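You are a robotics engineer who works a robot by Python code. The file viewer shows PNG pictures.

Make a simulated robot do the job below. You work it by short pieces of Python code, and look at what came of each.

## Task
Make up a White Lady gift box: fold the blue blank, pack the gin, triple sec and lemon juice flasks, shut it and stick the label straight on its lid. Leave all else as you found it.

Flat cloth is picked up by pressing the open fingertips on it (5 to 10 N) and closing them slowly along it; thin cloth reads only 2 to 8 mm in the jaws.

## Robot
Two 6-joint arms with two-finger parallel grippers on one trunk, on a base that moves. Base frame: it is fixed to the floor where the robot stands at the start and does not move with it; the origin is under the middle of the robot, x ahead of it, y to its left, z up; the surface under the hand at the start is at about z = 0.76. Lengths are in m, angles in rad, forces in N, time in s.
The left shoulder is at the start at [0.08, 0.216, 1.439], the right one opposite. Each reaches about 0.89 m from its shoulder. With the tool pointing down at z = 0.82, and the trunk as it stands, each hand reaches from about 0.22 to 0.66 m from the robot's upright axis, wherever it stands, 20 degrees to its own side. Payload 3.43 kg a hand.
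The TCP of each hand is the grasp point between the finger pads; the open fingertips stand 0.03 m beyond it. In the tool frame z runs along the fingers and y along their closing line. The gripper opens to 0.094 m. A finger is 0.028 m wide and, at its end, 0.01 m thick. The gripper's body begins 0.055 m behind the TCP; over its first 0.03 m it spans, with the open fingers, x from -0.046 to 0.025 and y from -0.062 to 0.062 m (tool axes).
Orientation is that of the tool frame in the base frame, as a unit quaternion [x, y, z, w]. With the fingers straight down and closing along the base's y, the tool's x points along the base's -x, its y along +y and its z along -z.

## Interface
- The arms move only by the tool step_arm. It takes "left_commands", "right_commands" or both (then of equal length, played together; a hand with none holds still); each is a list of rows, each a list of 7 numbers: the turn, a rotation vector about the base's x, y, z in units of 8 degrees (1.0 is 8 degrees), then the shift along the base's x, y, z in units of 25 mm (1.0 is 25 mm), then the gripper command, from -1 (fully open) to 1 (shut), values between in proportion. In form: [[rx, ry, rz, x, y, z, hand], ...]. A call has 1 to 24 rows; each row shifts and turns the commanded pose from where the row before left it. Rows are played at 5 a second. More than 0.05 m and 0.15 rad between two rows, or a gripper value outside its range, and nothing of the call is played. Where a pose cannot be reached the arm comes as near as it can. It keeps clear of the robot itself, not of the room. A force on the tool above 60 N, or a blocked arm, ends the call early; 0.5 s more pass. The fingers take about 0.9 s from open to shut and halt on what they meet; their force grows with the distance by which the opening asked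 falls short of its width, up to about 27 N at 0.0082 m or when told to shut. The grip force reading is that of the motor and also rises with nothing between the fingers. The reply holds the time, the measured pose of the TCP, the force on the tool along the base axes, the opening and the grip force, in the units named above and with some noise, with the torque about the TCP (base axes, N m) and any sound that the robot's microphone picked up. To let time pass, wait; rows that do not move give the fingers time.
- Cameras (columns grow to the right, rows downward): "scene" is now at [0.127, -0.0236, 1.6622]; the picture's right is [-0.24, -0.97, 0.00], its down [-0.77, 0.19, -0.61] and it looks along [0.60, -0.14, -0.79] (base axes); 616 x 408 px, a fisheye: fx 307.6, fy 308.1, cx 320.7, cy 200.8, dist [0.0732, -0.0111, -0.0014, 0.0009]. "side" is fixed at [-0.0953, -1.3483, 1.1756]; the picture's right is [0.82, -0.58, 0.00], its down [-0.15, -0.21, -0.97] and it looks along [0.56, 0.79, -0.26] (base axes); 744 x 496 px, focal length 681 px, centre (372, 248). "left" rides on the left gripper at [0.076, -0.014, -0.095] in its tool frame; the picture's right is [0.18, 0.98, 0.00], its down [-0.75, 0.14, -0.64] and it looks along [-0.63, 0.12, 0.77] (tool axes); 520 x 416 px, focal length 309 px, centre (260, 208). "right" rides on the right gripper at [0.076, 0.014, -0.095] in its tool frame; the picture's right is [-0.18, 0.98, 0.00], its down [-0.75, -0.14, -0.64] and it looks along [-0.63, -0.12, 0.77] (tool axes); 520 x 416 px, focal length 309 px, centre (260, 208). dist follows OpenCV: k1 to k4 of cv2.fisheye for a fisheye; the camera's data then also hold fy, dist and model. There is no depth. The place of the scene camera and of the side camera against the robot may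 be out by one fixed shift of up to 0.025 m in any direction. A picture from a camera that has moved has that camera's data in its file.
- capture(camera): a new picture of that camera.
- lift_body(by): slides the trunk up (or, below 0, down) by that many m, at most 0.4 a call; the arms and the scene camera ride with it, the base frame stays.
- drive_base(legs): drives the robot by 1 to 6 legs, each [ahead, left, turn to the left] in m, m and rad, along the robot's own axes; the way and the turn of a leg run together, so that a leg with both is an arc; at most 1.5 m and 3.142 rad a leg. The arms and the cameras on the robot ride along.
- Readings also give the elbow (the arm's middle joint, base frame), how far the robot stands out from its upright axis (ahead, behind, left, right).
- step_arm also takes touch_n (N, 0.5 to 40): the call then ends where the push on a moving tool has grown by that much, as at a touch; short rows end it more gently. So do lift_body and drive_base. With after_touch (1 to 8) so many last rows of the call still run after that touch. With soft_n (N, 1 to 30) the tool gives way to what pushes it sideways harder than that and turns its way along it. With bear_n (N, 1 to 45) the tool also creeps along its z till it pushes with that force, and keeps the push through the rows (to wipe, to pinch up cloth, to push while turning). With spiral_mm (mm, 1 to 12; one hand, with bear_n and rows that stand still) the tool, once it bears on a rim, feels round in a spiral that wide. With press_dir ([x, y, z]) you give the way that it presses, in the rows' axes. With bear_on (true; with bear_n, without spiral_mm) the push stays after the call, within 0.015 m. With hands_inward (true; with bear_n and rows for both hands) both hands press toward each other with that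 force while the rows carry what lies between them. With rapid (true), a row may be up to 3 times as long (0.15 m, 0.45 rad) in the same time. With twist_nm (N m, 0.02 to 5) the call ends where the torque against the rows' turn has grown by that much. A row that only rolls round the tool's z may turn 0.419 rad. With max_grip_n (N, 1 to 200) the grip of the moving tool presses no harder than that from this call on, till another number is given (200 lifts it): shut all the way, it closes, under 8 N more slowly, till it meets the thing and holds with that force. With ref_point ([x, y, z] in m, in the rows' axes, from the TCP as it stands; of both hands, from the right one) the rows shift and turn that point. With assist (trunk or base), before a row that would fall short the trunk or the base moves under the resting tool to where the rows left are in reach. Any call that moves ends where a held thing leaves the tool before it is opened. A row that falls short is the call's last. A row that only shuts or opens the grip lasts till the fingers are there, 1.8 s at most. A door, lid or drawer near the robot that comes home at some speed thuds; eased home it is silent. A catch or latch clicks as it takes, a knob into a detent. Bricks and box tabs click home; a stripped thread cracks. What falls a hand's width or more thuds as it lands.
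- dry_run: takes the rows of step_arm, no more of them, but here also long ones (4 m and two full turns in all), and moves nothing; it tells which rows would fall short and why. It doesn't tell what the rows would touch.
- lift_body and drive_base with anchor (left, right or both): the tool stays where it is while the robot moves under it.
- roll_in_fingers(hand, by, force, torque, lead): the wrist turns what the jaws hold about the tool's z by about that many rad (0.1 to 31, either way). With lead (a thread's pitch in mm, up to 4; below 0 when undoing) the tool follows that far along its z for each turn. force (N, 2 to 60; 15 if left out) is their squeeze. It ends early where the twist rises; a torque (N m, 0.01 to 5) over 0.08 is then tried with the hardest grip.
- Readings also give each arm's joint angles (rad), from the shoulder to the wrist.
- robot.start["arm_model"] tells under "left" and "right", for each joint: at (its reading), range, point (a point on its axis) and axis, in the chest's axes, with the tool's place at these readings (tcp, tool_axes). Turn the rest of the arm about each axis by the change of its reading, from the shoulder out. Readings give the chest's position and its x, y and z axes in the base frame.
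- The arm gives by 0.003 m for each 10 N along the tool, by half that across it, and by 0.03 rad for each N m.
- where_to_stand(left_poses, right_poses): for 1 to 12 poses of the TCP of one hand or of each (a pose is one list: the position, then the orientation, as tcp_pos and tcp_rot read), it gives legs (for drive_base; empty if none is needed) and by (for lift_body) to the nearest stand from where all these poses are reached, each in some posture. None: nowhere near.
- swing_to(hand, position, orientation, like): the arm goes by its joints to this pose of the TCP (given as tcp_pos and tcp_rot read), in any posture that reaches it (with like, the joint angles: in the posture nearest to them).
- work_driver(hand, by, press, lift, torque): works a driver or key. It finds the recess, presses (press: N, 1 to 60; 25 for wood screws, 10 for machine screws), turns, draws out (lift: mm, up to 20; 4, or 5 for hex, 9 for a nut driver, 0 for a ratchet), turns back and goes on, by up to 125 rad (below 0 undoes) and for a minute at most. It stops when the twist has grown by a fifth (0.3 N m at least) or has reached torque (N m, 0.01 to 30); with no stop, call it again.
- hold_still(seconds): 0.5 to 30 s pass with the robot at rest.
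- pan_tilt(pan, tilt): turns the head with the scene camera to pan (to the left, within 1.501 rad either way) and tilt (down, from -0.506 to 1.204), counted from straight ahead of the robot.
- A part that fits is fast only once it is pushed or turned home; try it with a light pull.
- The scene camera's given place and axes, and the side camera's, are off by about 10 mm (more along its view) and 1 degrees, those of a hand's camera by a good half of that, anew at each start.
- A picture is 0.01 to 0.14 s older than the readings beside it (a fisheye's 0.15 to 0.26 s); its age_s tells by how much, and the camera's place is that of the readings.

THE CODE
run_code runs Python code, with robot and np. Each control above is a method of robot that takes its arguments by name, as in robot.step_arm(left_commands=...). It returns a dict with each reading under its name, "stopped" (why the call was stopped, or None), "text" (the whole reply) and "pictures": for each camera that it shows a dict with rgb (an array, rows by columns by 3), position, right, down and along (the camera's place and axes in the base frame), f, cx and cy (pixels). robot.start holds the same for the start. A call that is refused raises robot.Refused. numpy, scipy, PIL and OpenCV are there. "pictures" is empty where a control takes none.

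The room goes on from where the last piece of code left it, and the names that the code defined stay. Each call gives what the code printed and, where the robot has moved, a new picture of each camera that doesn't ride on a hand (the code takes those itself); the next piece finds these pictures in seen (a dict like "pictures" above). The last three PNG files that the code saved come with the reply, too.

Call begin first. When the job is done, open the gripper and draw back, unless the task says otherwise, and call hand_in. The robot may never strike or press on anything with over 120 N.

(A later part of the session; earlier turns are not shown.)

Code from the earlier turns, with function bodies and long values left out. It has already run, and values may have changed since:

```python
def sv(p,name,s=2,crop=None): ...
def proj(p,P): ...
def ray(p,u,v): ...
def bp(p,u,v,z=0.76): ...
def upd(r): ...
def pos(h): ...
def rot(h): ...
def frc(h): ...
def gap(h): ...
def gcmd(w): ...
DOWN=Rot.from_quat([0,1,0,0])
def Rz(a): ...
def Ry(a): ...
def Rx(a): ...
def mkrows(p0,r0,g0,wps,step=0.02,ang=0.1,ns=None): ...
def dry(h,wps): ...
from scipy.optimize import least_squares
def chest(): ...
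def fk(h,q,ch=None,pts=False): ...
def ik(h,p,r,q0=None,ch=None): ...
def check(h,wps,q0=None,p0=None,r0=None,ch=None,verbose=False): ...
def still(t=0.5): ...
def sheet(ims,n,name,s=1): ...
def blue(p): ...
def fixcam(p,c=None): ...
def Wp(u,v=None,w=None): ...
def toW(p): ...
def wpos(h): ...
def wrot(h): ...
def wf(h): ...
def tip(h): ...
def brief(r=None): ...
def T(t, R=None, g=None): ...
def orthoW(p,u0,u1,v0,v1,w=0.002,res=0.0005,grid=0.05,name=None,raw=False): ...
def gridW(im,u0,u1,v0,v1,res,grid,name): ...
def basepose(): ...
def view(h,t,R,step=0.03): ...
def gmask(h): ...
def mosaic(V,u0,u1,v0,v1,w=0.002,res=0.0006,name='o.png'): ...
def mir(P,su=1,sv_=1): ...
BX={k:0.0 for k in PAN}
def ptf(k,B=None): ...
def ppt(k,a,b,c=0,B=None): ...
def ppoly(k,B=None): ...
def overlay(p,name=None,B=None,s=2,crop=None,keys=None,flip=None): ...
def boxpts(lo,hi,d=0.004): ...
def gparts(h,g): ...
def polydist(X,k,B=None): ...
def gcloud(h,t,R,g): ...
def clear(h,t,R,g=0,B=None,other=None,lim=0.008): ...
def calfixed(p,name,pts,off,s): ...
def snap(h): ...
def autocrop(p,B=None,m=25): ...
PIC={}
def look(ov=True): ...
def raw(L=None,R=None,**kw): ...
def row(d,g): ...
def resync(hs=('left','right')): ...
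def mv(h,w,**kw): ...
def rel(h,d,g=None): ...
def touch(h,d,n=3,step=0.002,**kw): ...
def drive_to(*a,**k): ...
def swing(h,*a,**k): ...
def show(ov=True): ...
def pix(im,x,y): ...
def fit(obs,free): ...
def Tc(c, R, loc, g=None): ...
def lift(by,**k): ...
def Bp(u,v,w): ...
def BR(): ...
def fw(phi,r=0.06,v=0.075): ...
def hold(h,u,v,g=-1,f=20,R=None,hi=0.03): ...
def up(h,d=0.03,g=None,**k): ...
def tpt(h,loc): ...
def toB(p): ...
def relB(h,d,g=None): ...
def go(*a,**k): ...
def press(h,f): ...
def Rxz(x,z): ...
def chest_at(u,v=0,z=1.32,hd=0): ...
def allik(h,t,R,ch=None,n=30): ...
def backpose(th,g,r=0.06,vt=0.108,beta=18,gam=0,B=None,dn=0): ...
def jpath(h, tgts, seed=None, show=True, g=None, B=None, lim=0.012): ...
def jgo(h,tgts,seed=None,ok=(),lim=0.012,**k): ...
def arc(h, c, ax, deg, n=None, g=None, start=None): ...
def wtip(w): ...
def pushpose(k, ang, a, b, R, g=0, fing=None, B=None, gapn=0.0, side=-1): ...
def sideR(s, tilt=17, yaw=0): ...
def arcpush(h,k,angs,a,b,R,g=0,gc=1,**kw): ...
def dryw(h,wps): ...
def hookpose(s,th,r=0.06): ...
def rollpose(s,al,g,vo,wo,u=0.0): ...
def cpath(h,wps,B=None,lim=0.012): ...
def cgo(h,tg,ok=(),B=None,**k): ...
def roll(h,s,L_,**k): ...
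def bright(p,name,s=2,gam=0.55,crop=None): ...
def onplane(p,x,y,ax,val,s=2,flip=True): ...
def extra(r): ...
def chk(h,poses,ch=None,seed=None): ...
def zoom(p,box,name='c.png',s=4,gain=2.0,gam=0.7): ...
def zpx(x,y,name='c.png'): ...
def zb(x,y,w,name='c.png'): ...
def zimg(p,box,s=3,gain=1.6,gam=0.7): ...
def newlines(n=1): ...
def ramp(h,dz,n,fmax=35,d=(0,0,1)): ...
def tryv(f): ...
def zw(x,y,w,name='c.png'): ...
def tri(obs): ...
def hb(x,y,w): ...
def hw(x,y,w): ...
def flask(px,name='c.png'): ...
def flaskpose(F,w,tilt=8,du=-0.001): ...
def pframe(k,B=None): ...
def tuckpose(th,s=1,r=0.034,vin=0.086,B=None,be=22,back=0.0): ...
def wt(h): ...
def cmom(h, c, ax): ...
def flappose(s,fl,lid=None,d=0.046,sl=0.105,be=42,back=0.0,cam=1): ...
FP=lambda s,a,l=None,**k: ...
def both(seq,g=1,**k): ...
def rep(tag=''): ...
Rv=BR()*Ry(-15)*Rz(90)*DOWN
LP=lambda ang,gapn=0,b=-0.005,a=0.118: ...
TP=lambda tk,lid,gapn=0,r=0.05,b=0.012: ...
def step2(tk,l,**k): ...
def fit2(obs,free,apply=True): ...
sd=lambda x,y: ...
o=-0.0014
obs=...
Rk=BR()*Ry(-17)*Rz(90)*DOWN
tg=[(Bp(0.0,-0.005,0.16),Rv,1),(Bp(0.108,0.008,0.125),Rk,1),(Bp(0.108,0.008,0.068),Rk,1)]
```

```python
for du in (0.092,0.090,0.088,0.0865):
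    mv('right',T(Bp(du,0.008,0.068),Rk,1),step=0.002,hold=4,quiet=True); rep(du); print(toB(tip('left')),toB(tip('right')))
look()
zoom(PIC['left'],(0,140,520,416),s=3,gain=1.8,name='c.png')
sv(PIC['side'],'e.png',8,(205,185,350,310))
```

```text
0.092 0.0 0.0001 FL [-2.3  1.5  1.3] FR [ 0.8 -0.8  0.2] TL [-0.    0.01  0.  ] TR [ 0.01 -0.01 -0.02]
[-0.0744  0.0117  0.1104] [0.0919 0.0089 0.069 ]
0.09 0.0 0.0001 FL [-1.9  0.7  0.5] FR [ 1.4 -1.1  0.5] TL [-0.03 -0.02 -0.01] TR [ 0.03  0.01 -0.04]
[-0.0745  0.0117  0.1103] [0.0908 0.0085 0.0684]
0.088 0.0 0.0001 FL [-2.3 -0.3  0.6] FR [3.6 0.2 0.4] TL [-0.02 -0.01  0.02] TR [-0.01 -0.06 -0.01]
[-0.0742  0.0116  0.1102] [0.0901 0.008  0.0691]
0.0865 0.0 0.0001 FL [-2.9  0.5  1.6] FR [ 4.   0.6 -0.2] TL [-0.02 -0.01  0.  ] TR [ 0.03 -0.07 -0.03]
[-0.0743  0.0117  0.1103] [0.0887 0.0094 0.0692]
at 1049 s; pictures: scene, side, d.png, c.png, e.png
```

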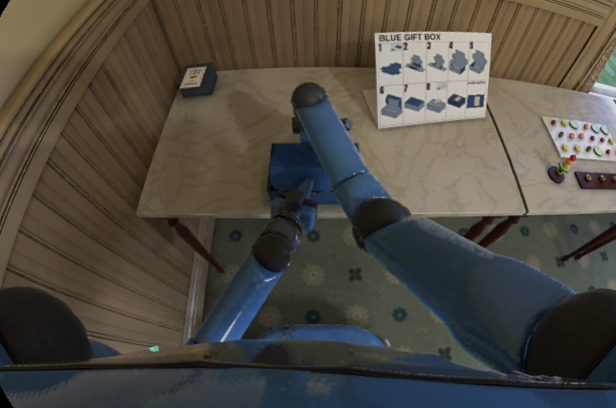

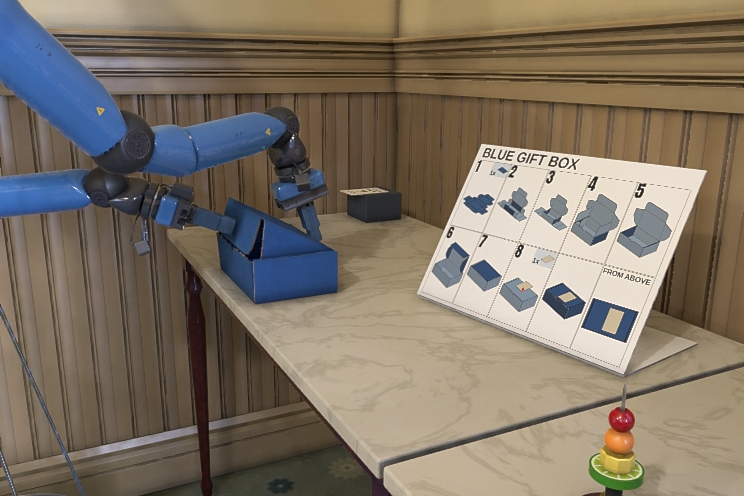

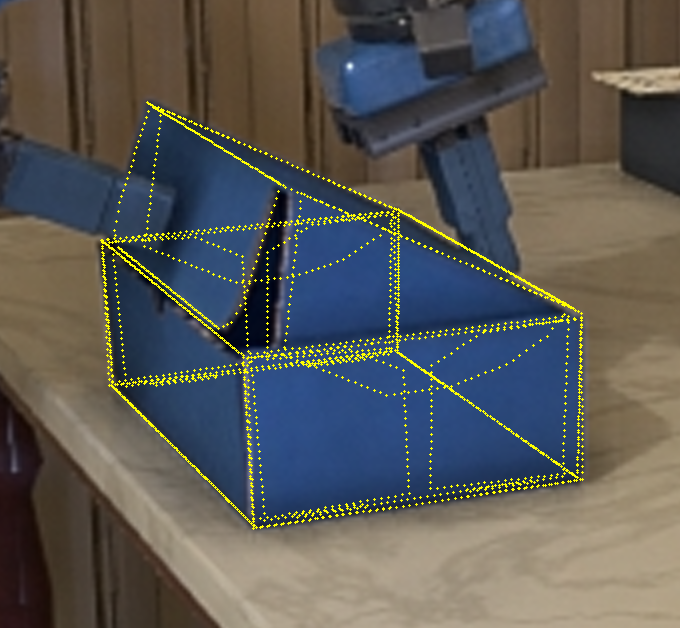

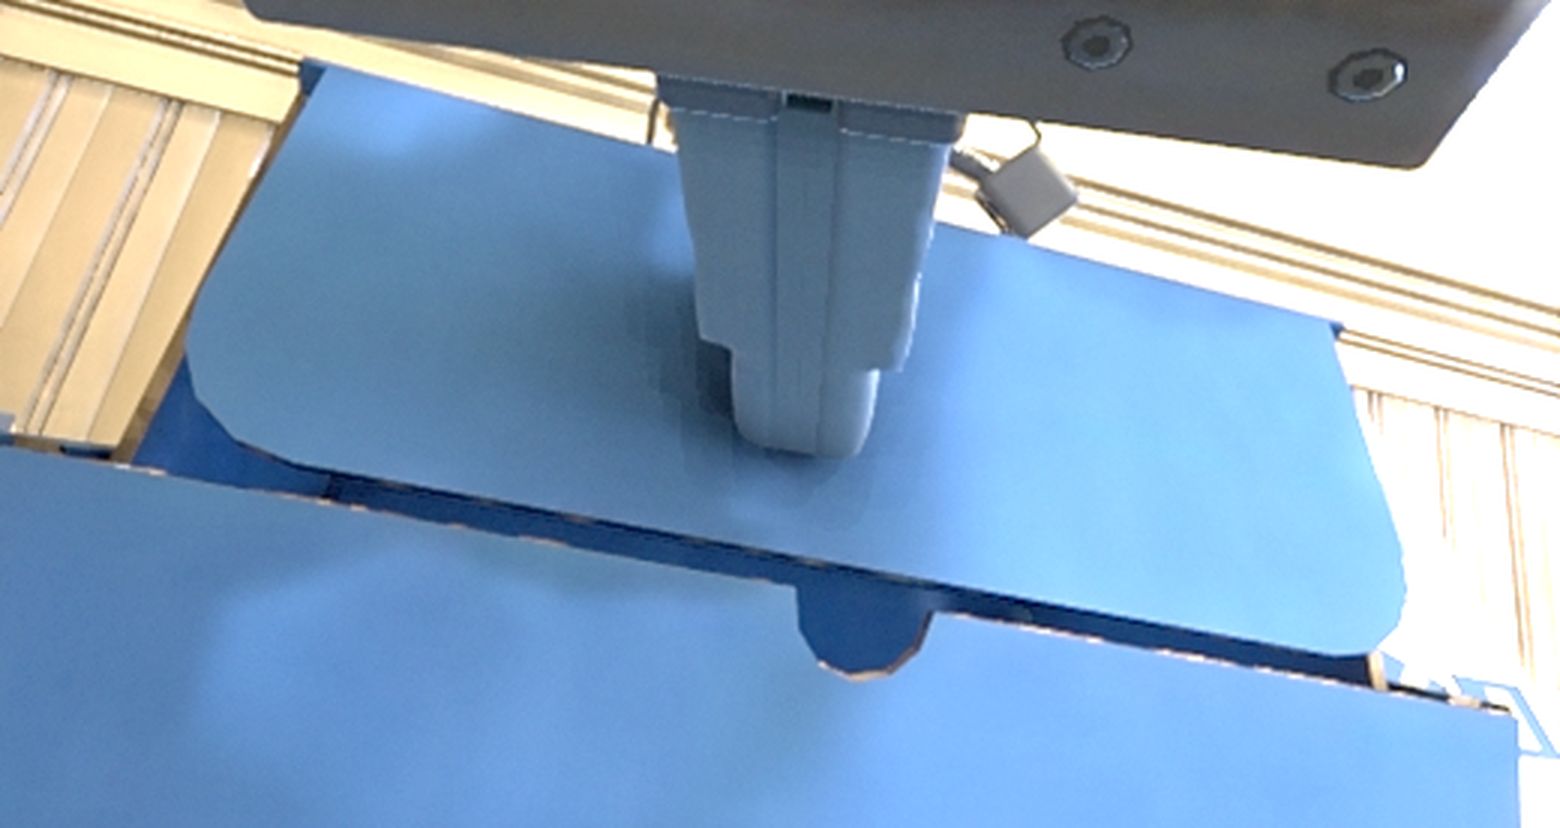

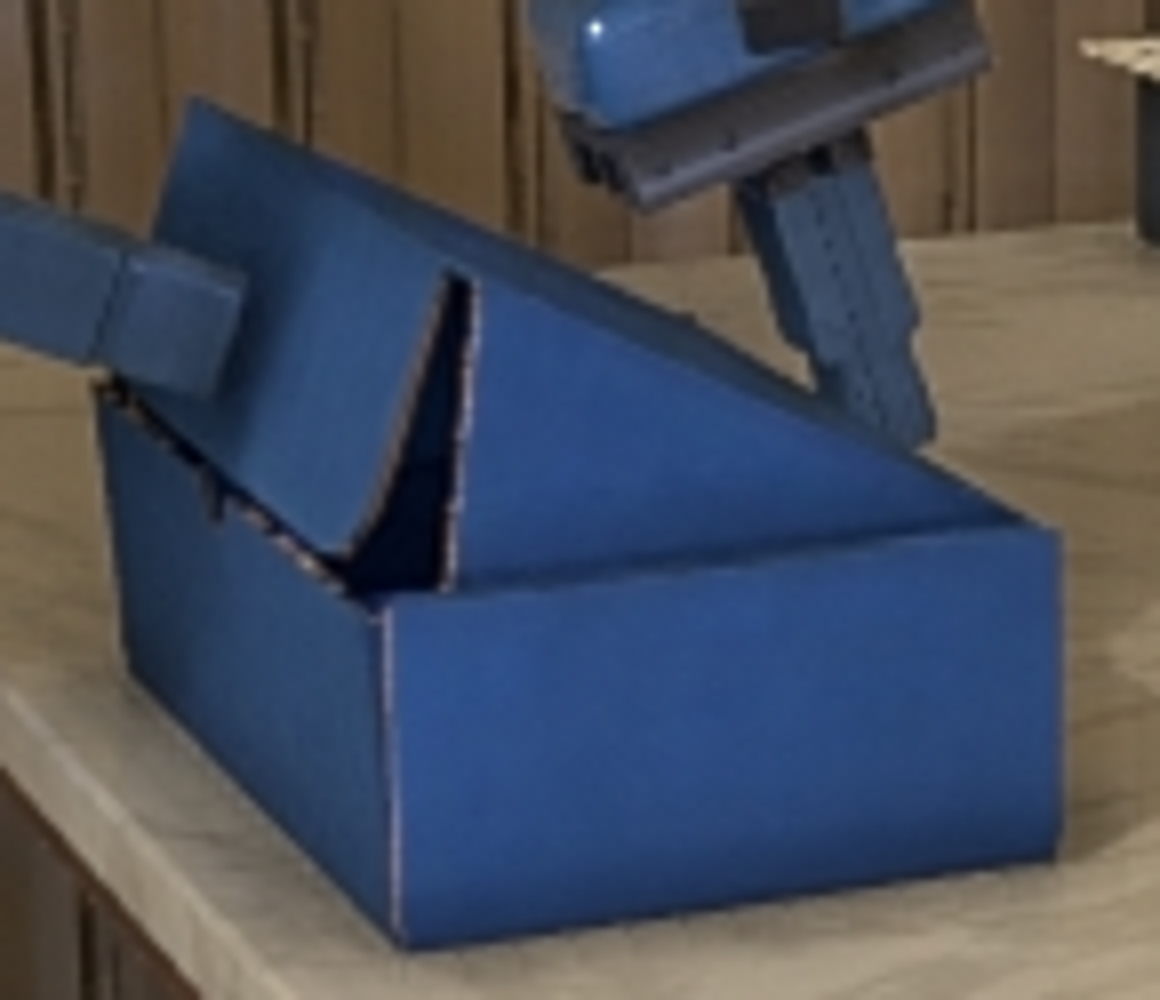

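```python
for i in range(2):
    mv('left',rel('left',[0.0025,0,0.0]),step=0.002,hold=4,quiet=True); rep(i); print(toB(tip('left')),toB(tip('right')))
look()
zoom(PIC['left'],(0,140,520,416),s=3,gain=1.8,name='c.png')
sv(PIC['side'],'e.png',8,(205,185,350,310))
```

```text
0 0.0 0.0001 FL [-4.   0.4  1.7] FR [ 5.1 -0.5  1.5] TL [ 0.01 -0.02 -0.03] TR [ 0.03 -0.06 -0.04]
[-0.0721  0.0125  0.1112] [0.0883 0.0094 0.0693]
1 0.0 0.0001 FL [-4.4  0.3  1.7] FR [4.5 0.3 1. ] TL [ 0.04 -0.05  0.  ] TR [-0.01 -0.07 -0.08]
[-0.0704  0.0122  0.1118] [0.0883 0.0094 0.0693]
at 1052 s; pictures: scene, side, d.png, c.png, e.png
```

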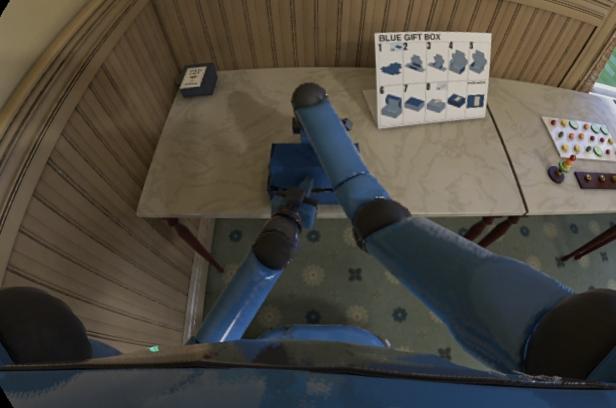

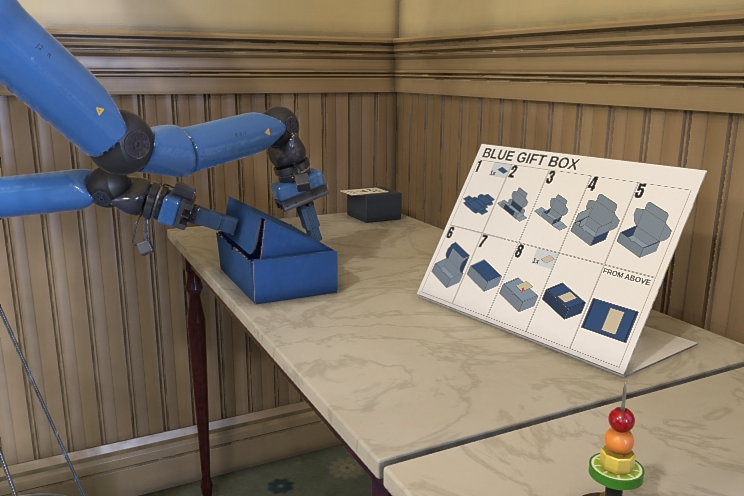

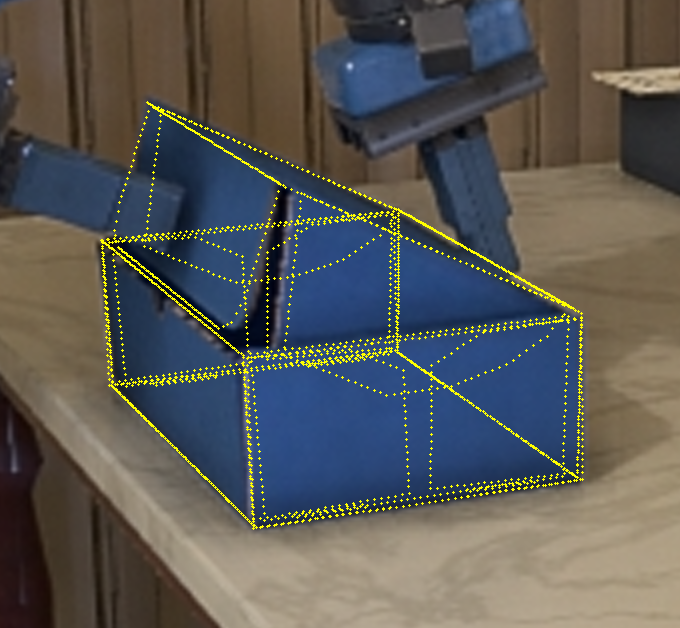

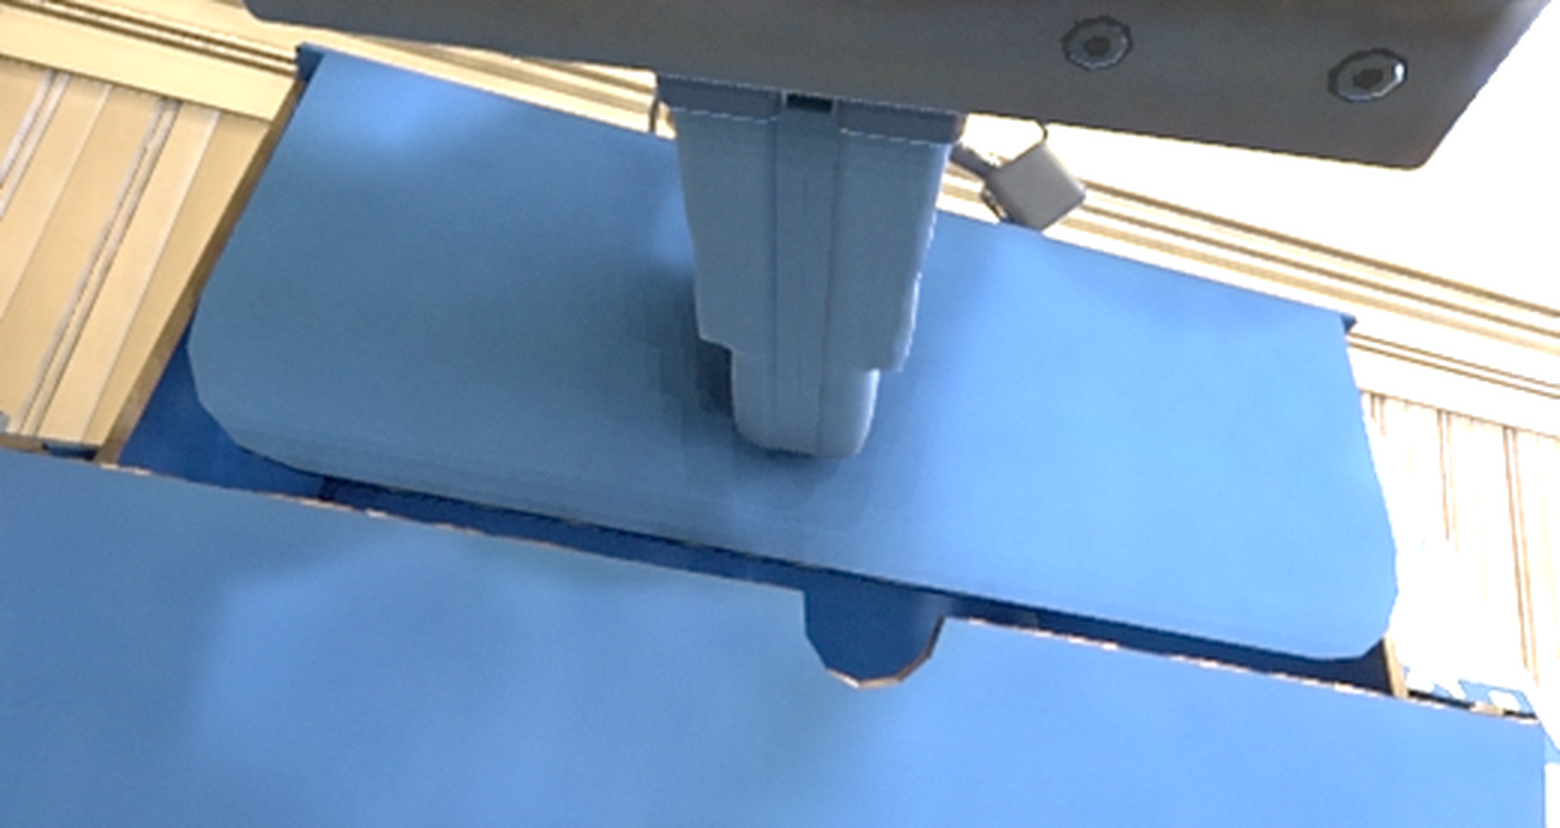

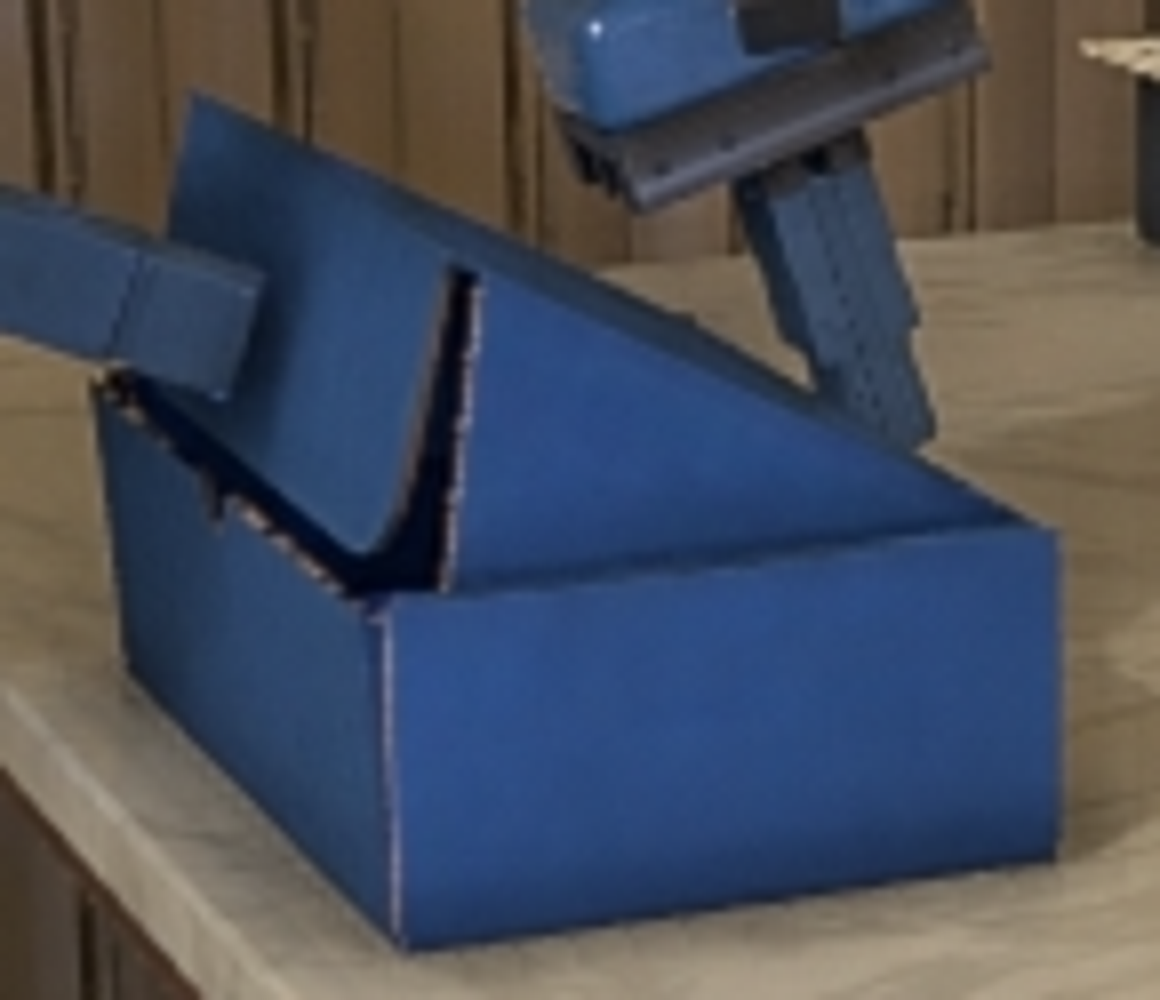

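```python
for i in range(3):
    mv('left',rel('left',[-0.0006,0,-0.0047]),step=0.002,hold=3,quiet=True); rep(i); print(toB(tip('left')))
    if wf('left')[2]>8: break
BX['lid']=69.5; BX['tuck']=101
look()
zoom(PIC['left'],(0,140,520,416),s=3,gain=1.8,name='c.png')
sv(PIC['side'],'e.png',8,(205,185,350,310))
```

```text
0 0.0 0.0001 FL [-3.7 -1.3  2.7] FR [ 4.8 -1.   0.9] TL [ 0.   -0.14  0.01] TR [ 0.   -0.07 -0.09]
[-0.0706  0.013   0.1069]
1 0.0 0.0001 FL [-3.9  0.6  2.1] FR [ 4.  -0.5  0.8] TL [ 0.   -0.08 -0.01] TR [ 0.01 -0.05 -0.07]
[-0.0704  0.012   0.1027]
2 0.0 0.0001 FL [-4.9  1.6  1.4] FR [ 5.  -0.3  1.2] TL [ 0.02 -0.11 -0.03] TR [ 0.01 -0.09 -0.04]
[-0.0728  0.0123  0.0966]
at 1056 s; pictures: scene, side, d.png, c.png, e.png
```

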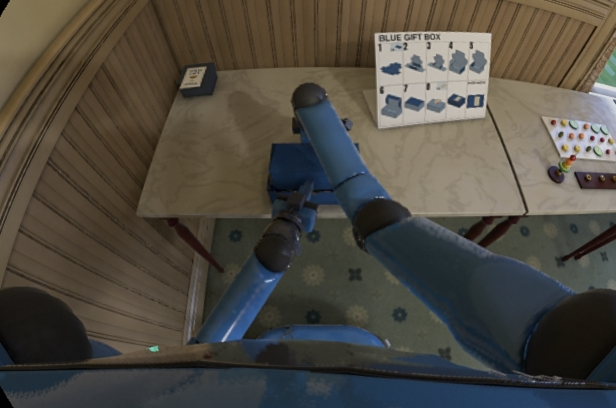

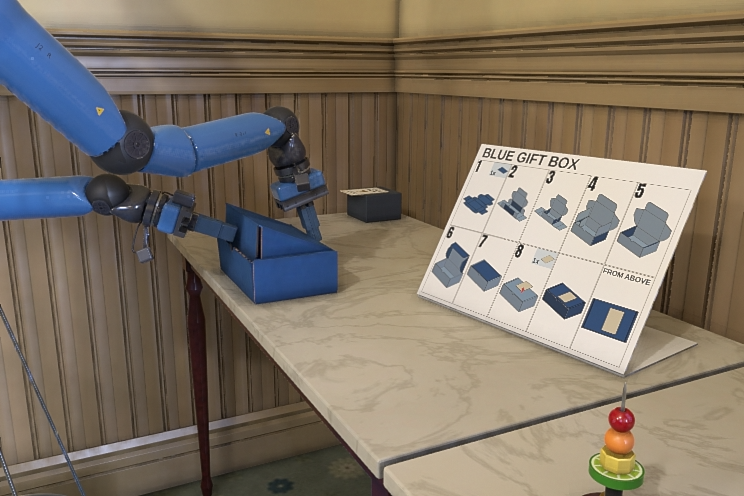

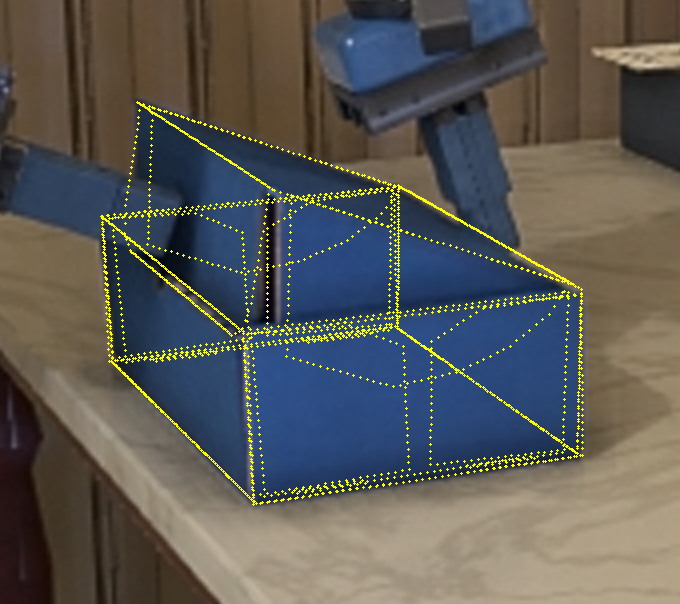

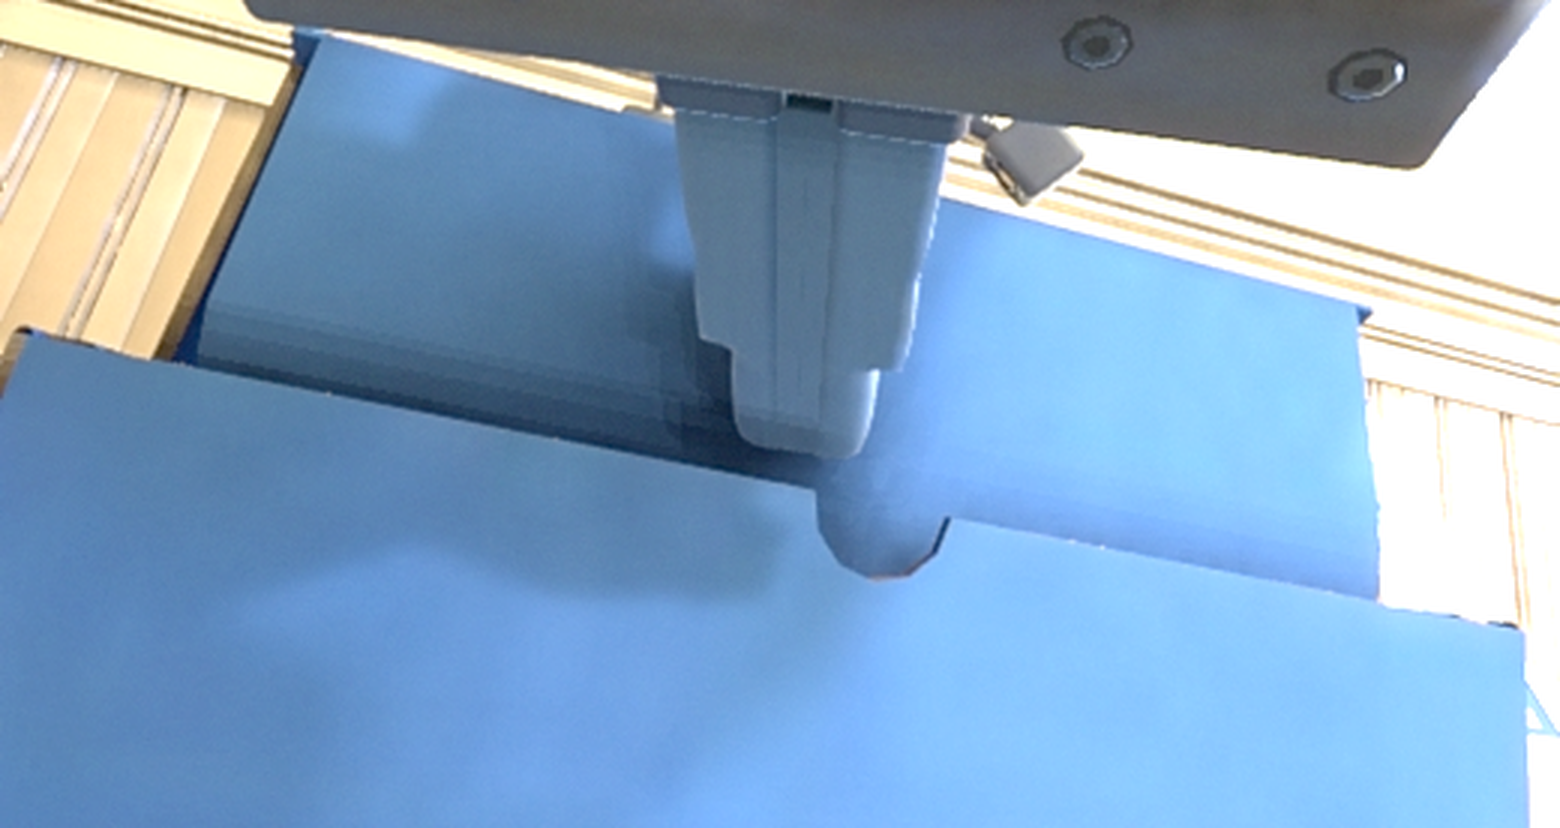

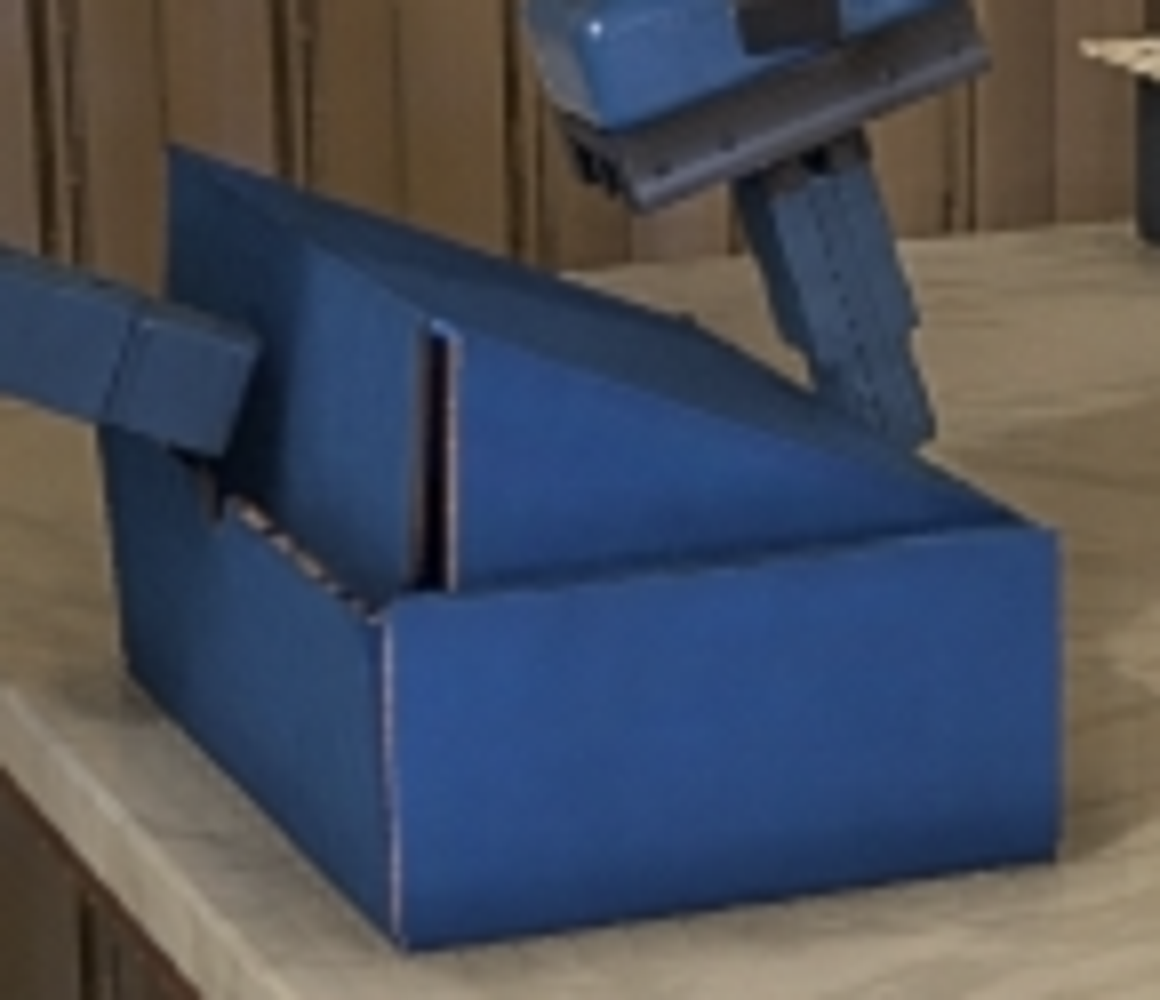

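```python
import inspect
print(BX)
rep('now')
look(True)
```

```text
{'base': 0.0, 'front': np.float64(88.71161331524188), 'back': np.float64(88.1189221192569), 'lid': 69.5, 'tuck': 101, 'efL': 90, 'ebL': 90, 'flL': 88, 'sL': 90, 'spL': 90, 'inL': 90, 'efR': 90, 'ebR': 90, 'flR': 88, 'sR': 90, 'spR': 90, 'inR': 90, 'u': np.float64(-0.038735069608350485), 'v': np.float64(-0.06487400369358426), 'yaw': np.float64(0.7368300883596358)}
now 0.0 0.0001 FL [-4.9  1.6  1.4] FR [ 5.  -0.3  1.2] TL [ 0.02 -0.11 -0.03] TR [ 0.01 -0.09 -0.04]
at 1056 s; pictures: h.png, s.png, d.png
```

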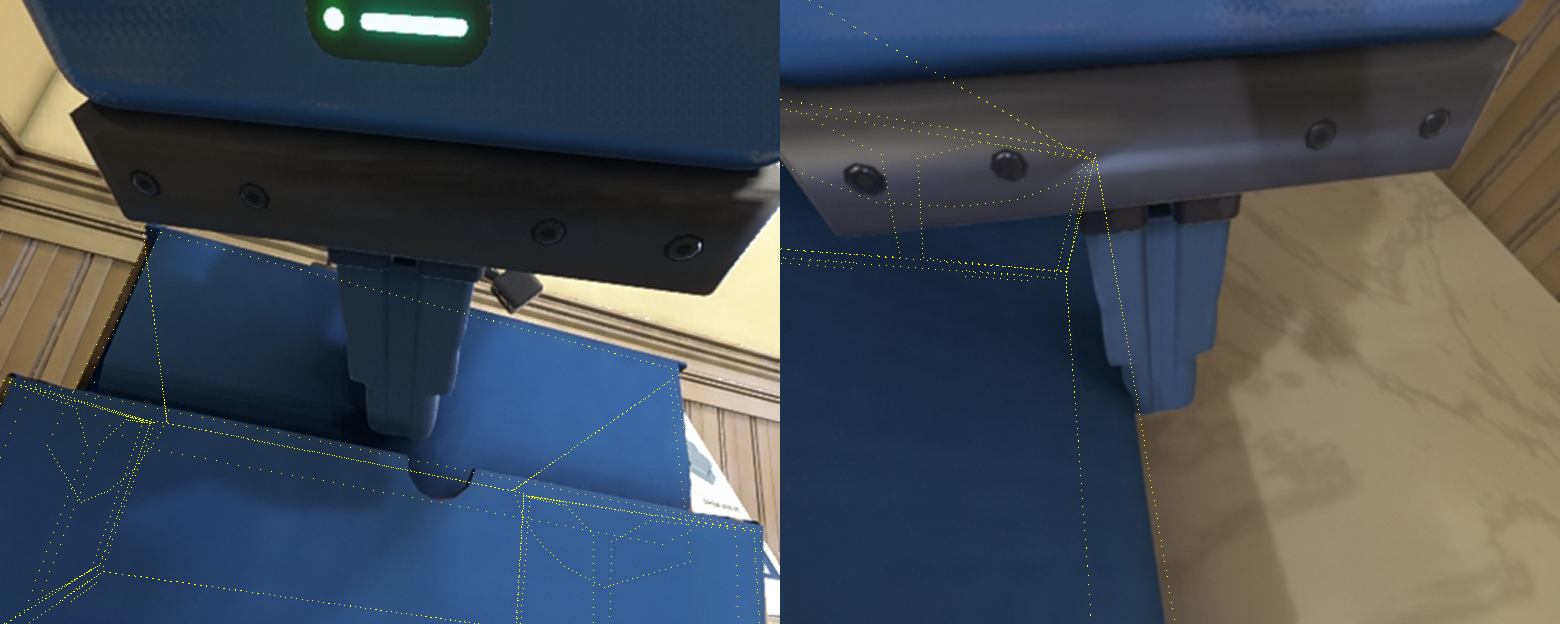

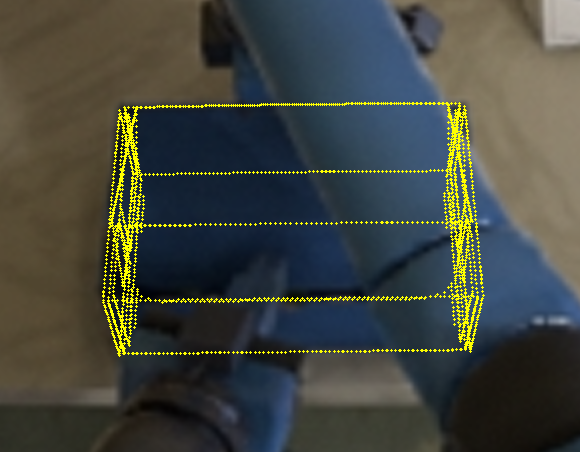

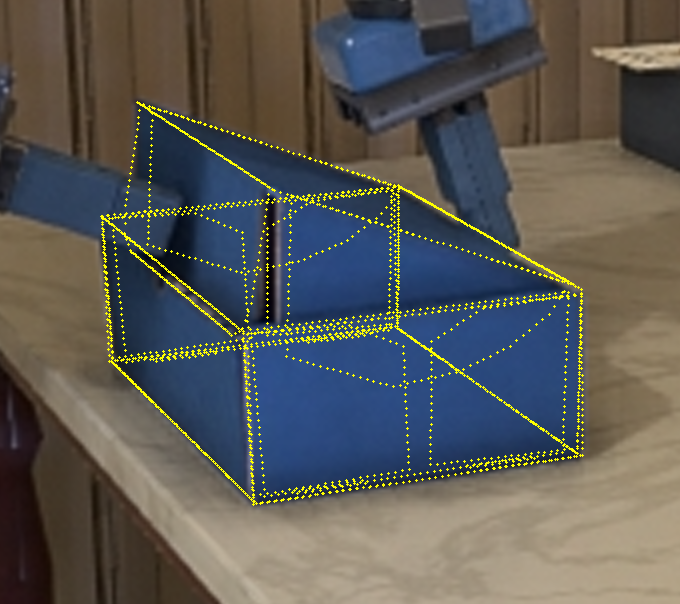

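```python
for i in range(4):
    mv('left',rel('left',BR().apply([-0.002,0,0])),step=0.002,hold=3,quiet=True); rep(str(i)); print(toB(tip('left')).round(4),toB(tip('right')).round(4))
    if abs(wf('left')[0])<2.6: break
look(True)
```

```text
0 0.0 0.0001 FL [-3.4  1.4  2.5] FR [ 4.7 -0.7  1.4] TL [-0.   -0.12  0.05] TR [-0.02 -0.07 -0.06]
[-0.0723  0.012   0.0964] [0.0883 0.0094 0.0693]
1 0.0 0.0001 FL [-3.2 -0.   1.4] FR [ 3.6 -0.   1.7] TL [ 0.02 -0.04 -0.04] TR [-0.   -0.06 -0.04]
[-0.0744  0.012   0.0962] [0.0883 0.0094 0.0693]
2 0.0 0.0001 FL [-2.8  1.3  2. ] FR [ 4.2 -0.3  2.1] TL [-0.01 -0.09  0.04] TR [ 0.02 -0.12 -0.08]
[-0.0755  0.0123  0.0967] [0.0883 0.0094 0.0693]
3 0.0 0.0001 FL [-1.1 -1.   1. ] FR [ 2.3 -0.2  2.6] TL [-0.02 -0.03 -0.03] TR [ 0.06 -0.03 -0.03]
[-0.0772  0.0102  0.0969] [0.0882 0.0091 0.0688]
at 1059 s; pictures: scene, side, h.png, s.png, d.png
```

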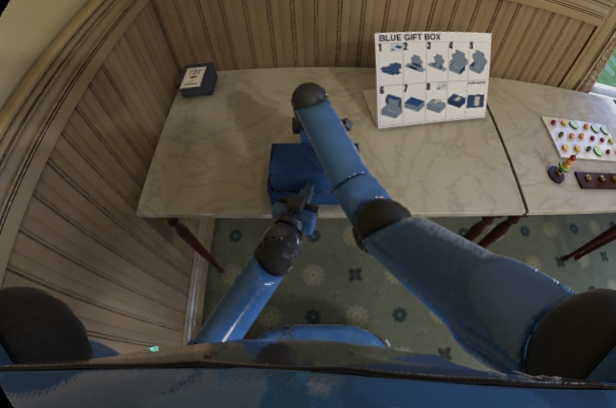

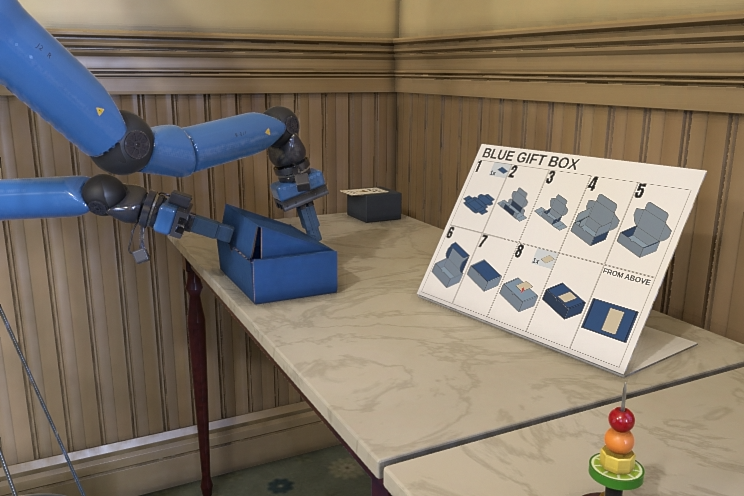

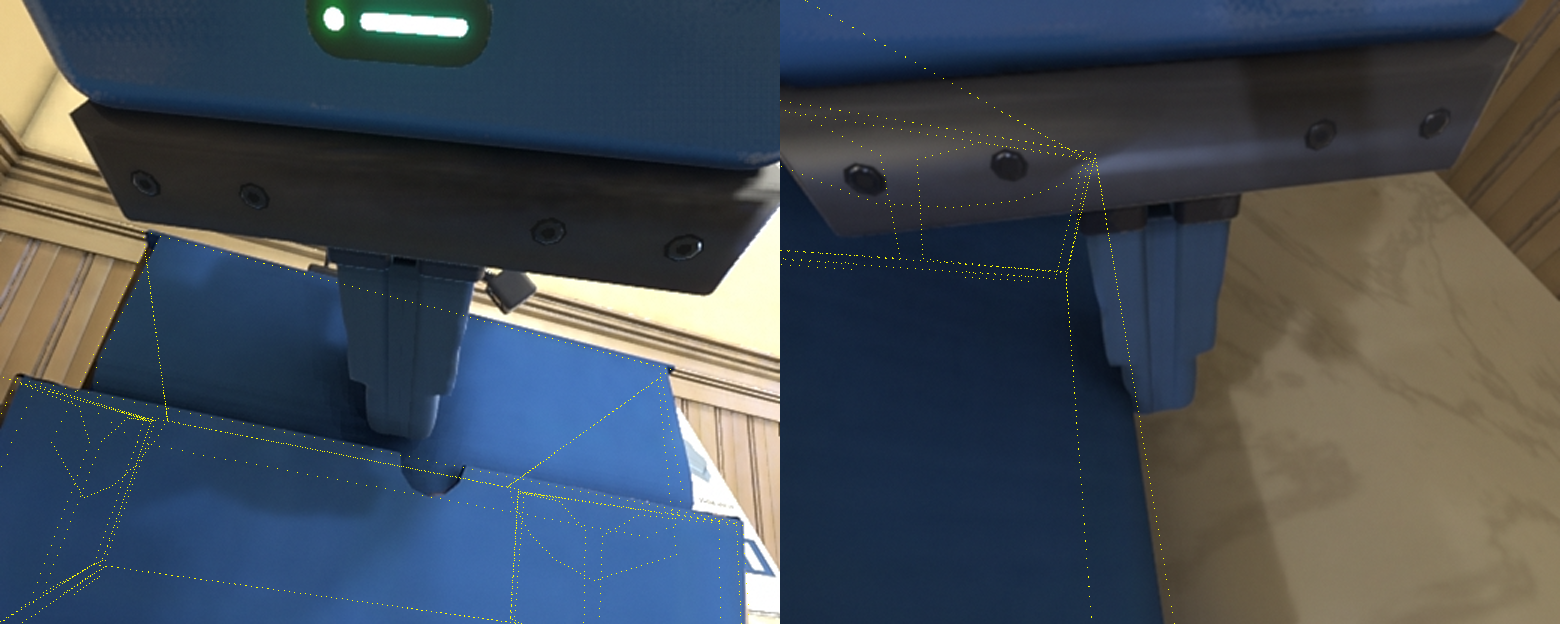

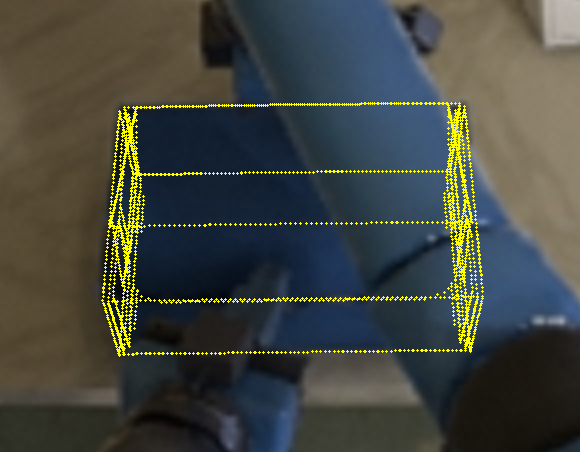

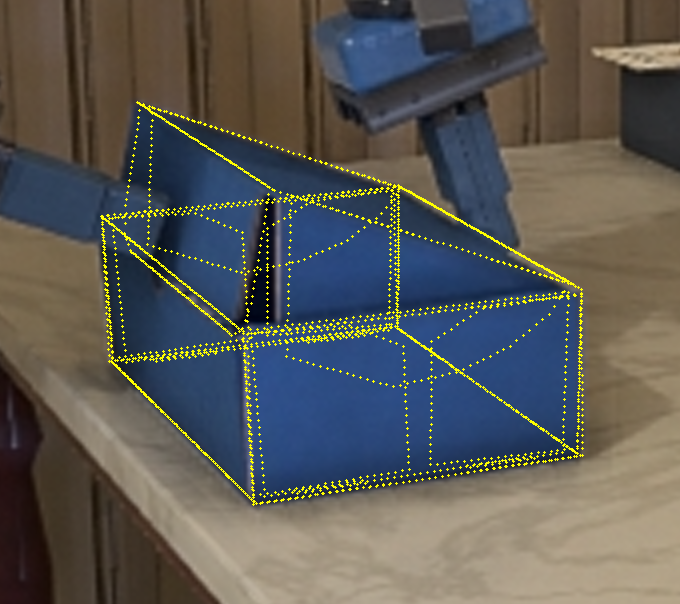

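```python
BX['tuck']=96
p1=LP(71,0.015); print(toB(p1[0]) if len(p1)==3 else p1)
print(type(p1),p1)
```

```text
(array([-0.0619, -0.0702,  0.1419]), Rotation.from_matrix(array([[ 0.0095, -0.9659,  0.2588],
                            [-1.    , -0.0092,  0.0025],
                            [-0.    , -0.2588, -0.9659]])))
<class 'tuple'> (array([-0.0619, -0.0702,  0.1419]), Rotation.from_matrix(array([[ 0.0095, -0.9659,  0.2588],
                            [-1.    , -0.0092,  0.0025],
                            [-0.    , -0.2588, -0.9659]])))
at 1059 s; pictures: none, as the robot has not moved
```

```python
Rk=BR()*Ry(-17)*Rz(90)*DOWN
cgo('right',[(Bp(0.100,0.009,0.075),Rk,None),(Bp(0.108,0.008,0.125),Rk,None),(Bp(0.0,-0.005,0.16),Rv,None),(LP(71,0.008)[0],Rv,None)],ok=('back',),step=0.02)
rep('above')
for a in (71,73,75):
    mv('right',T(*LP(a)),step=0.004,hold=2,quiet=True); rep(str(a)); print(toB(tip('right')).round(4))
BX['lid']=73.5
look(True)
```

```text
cpath right {'f+-back': 9, 'f+-lid': 6}
above 0.0 0.0001 FL [-0.4 -0.7  0.2] FR [-0.1  0.4 -0.2] TL [-0.01  0.02  0.02] TR [ 0.03  0.01 -0.03]
71 0.0 0.0001 FL [-0.8  0.9 -0.5] FR [ 2.7 -0.7  2.1] TL [-0.05  0.03 -0.01] TR [-0.02 -0.03  0.  ]
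[-0.0276 -0.0035  0.1297]
73 0.0 0.0001 FL [ 0.1  0.  -0.2] FR [ 1.4 -1.   3.1] TL [-0.    0.01 -0.01] TR [ 0.01 -0.06 -0.01]
[-0.0291 -0.003   0.126 ]
75 0.0 0.0001 FL [-2.5  0.4 -1.3] FR [2.2 1.2 3.5] TL [0.   0.05 0.03] TR [ 0.03 -0.06 -0.01]
[-0.0322 -0.0028  0.1215]
at 1065 s; pictures: scene, side, h.png, s.png, d.png
```

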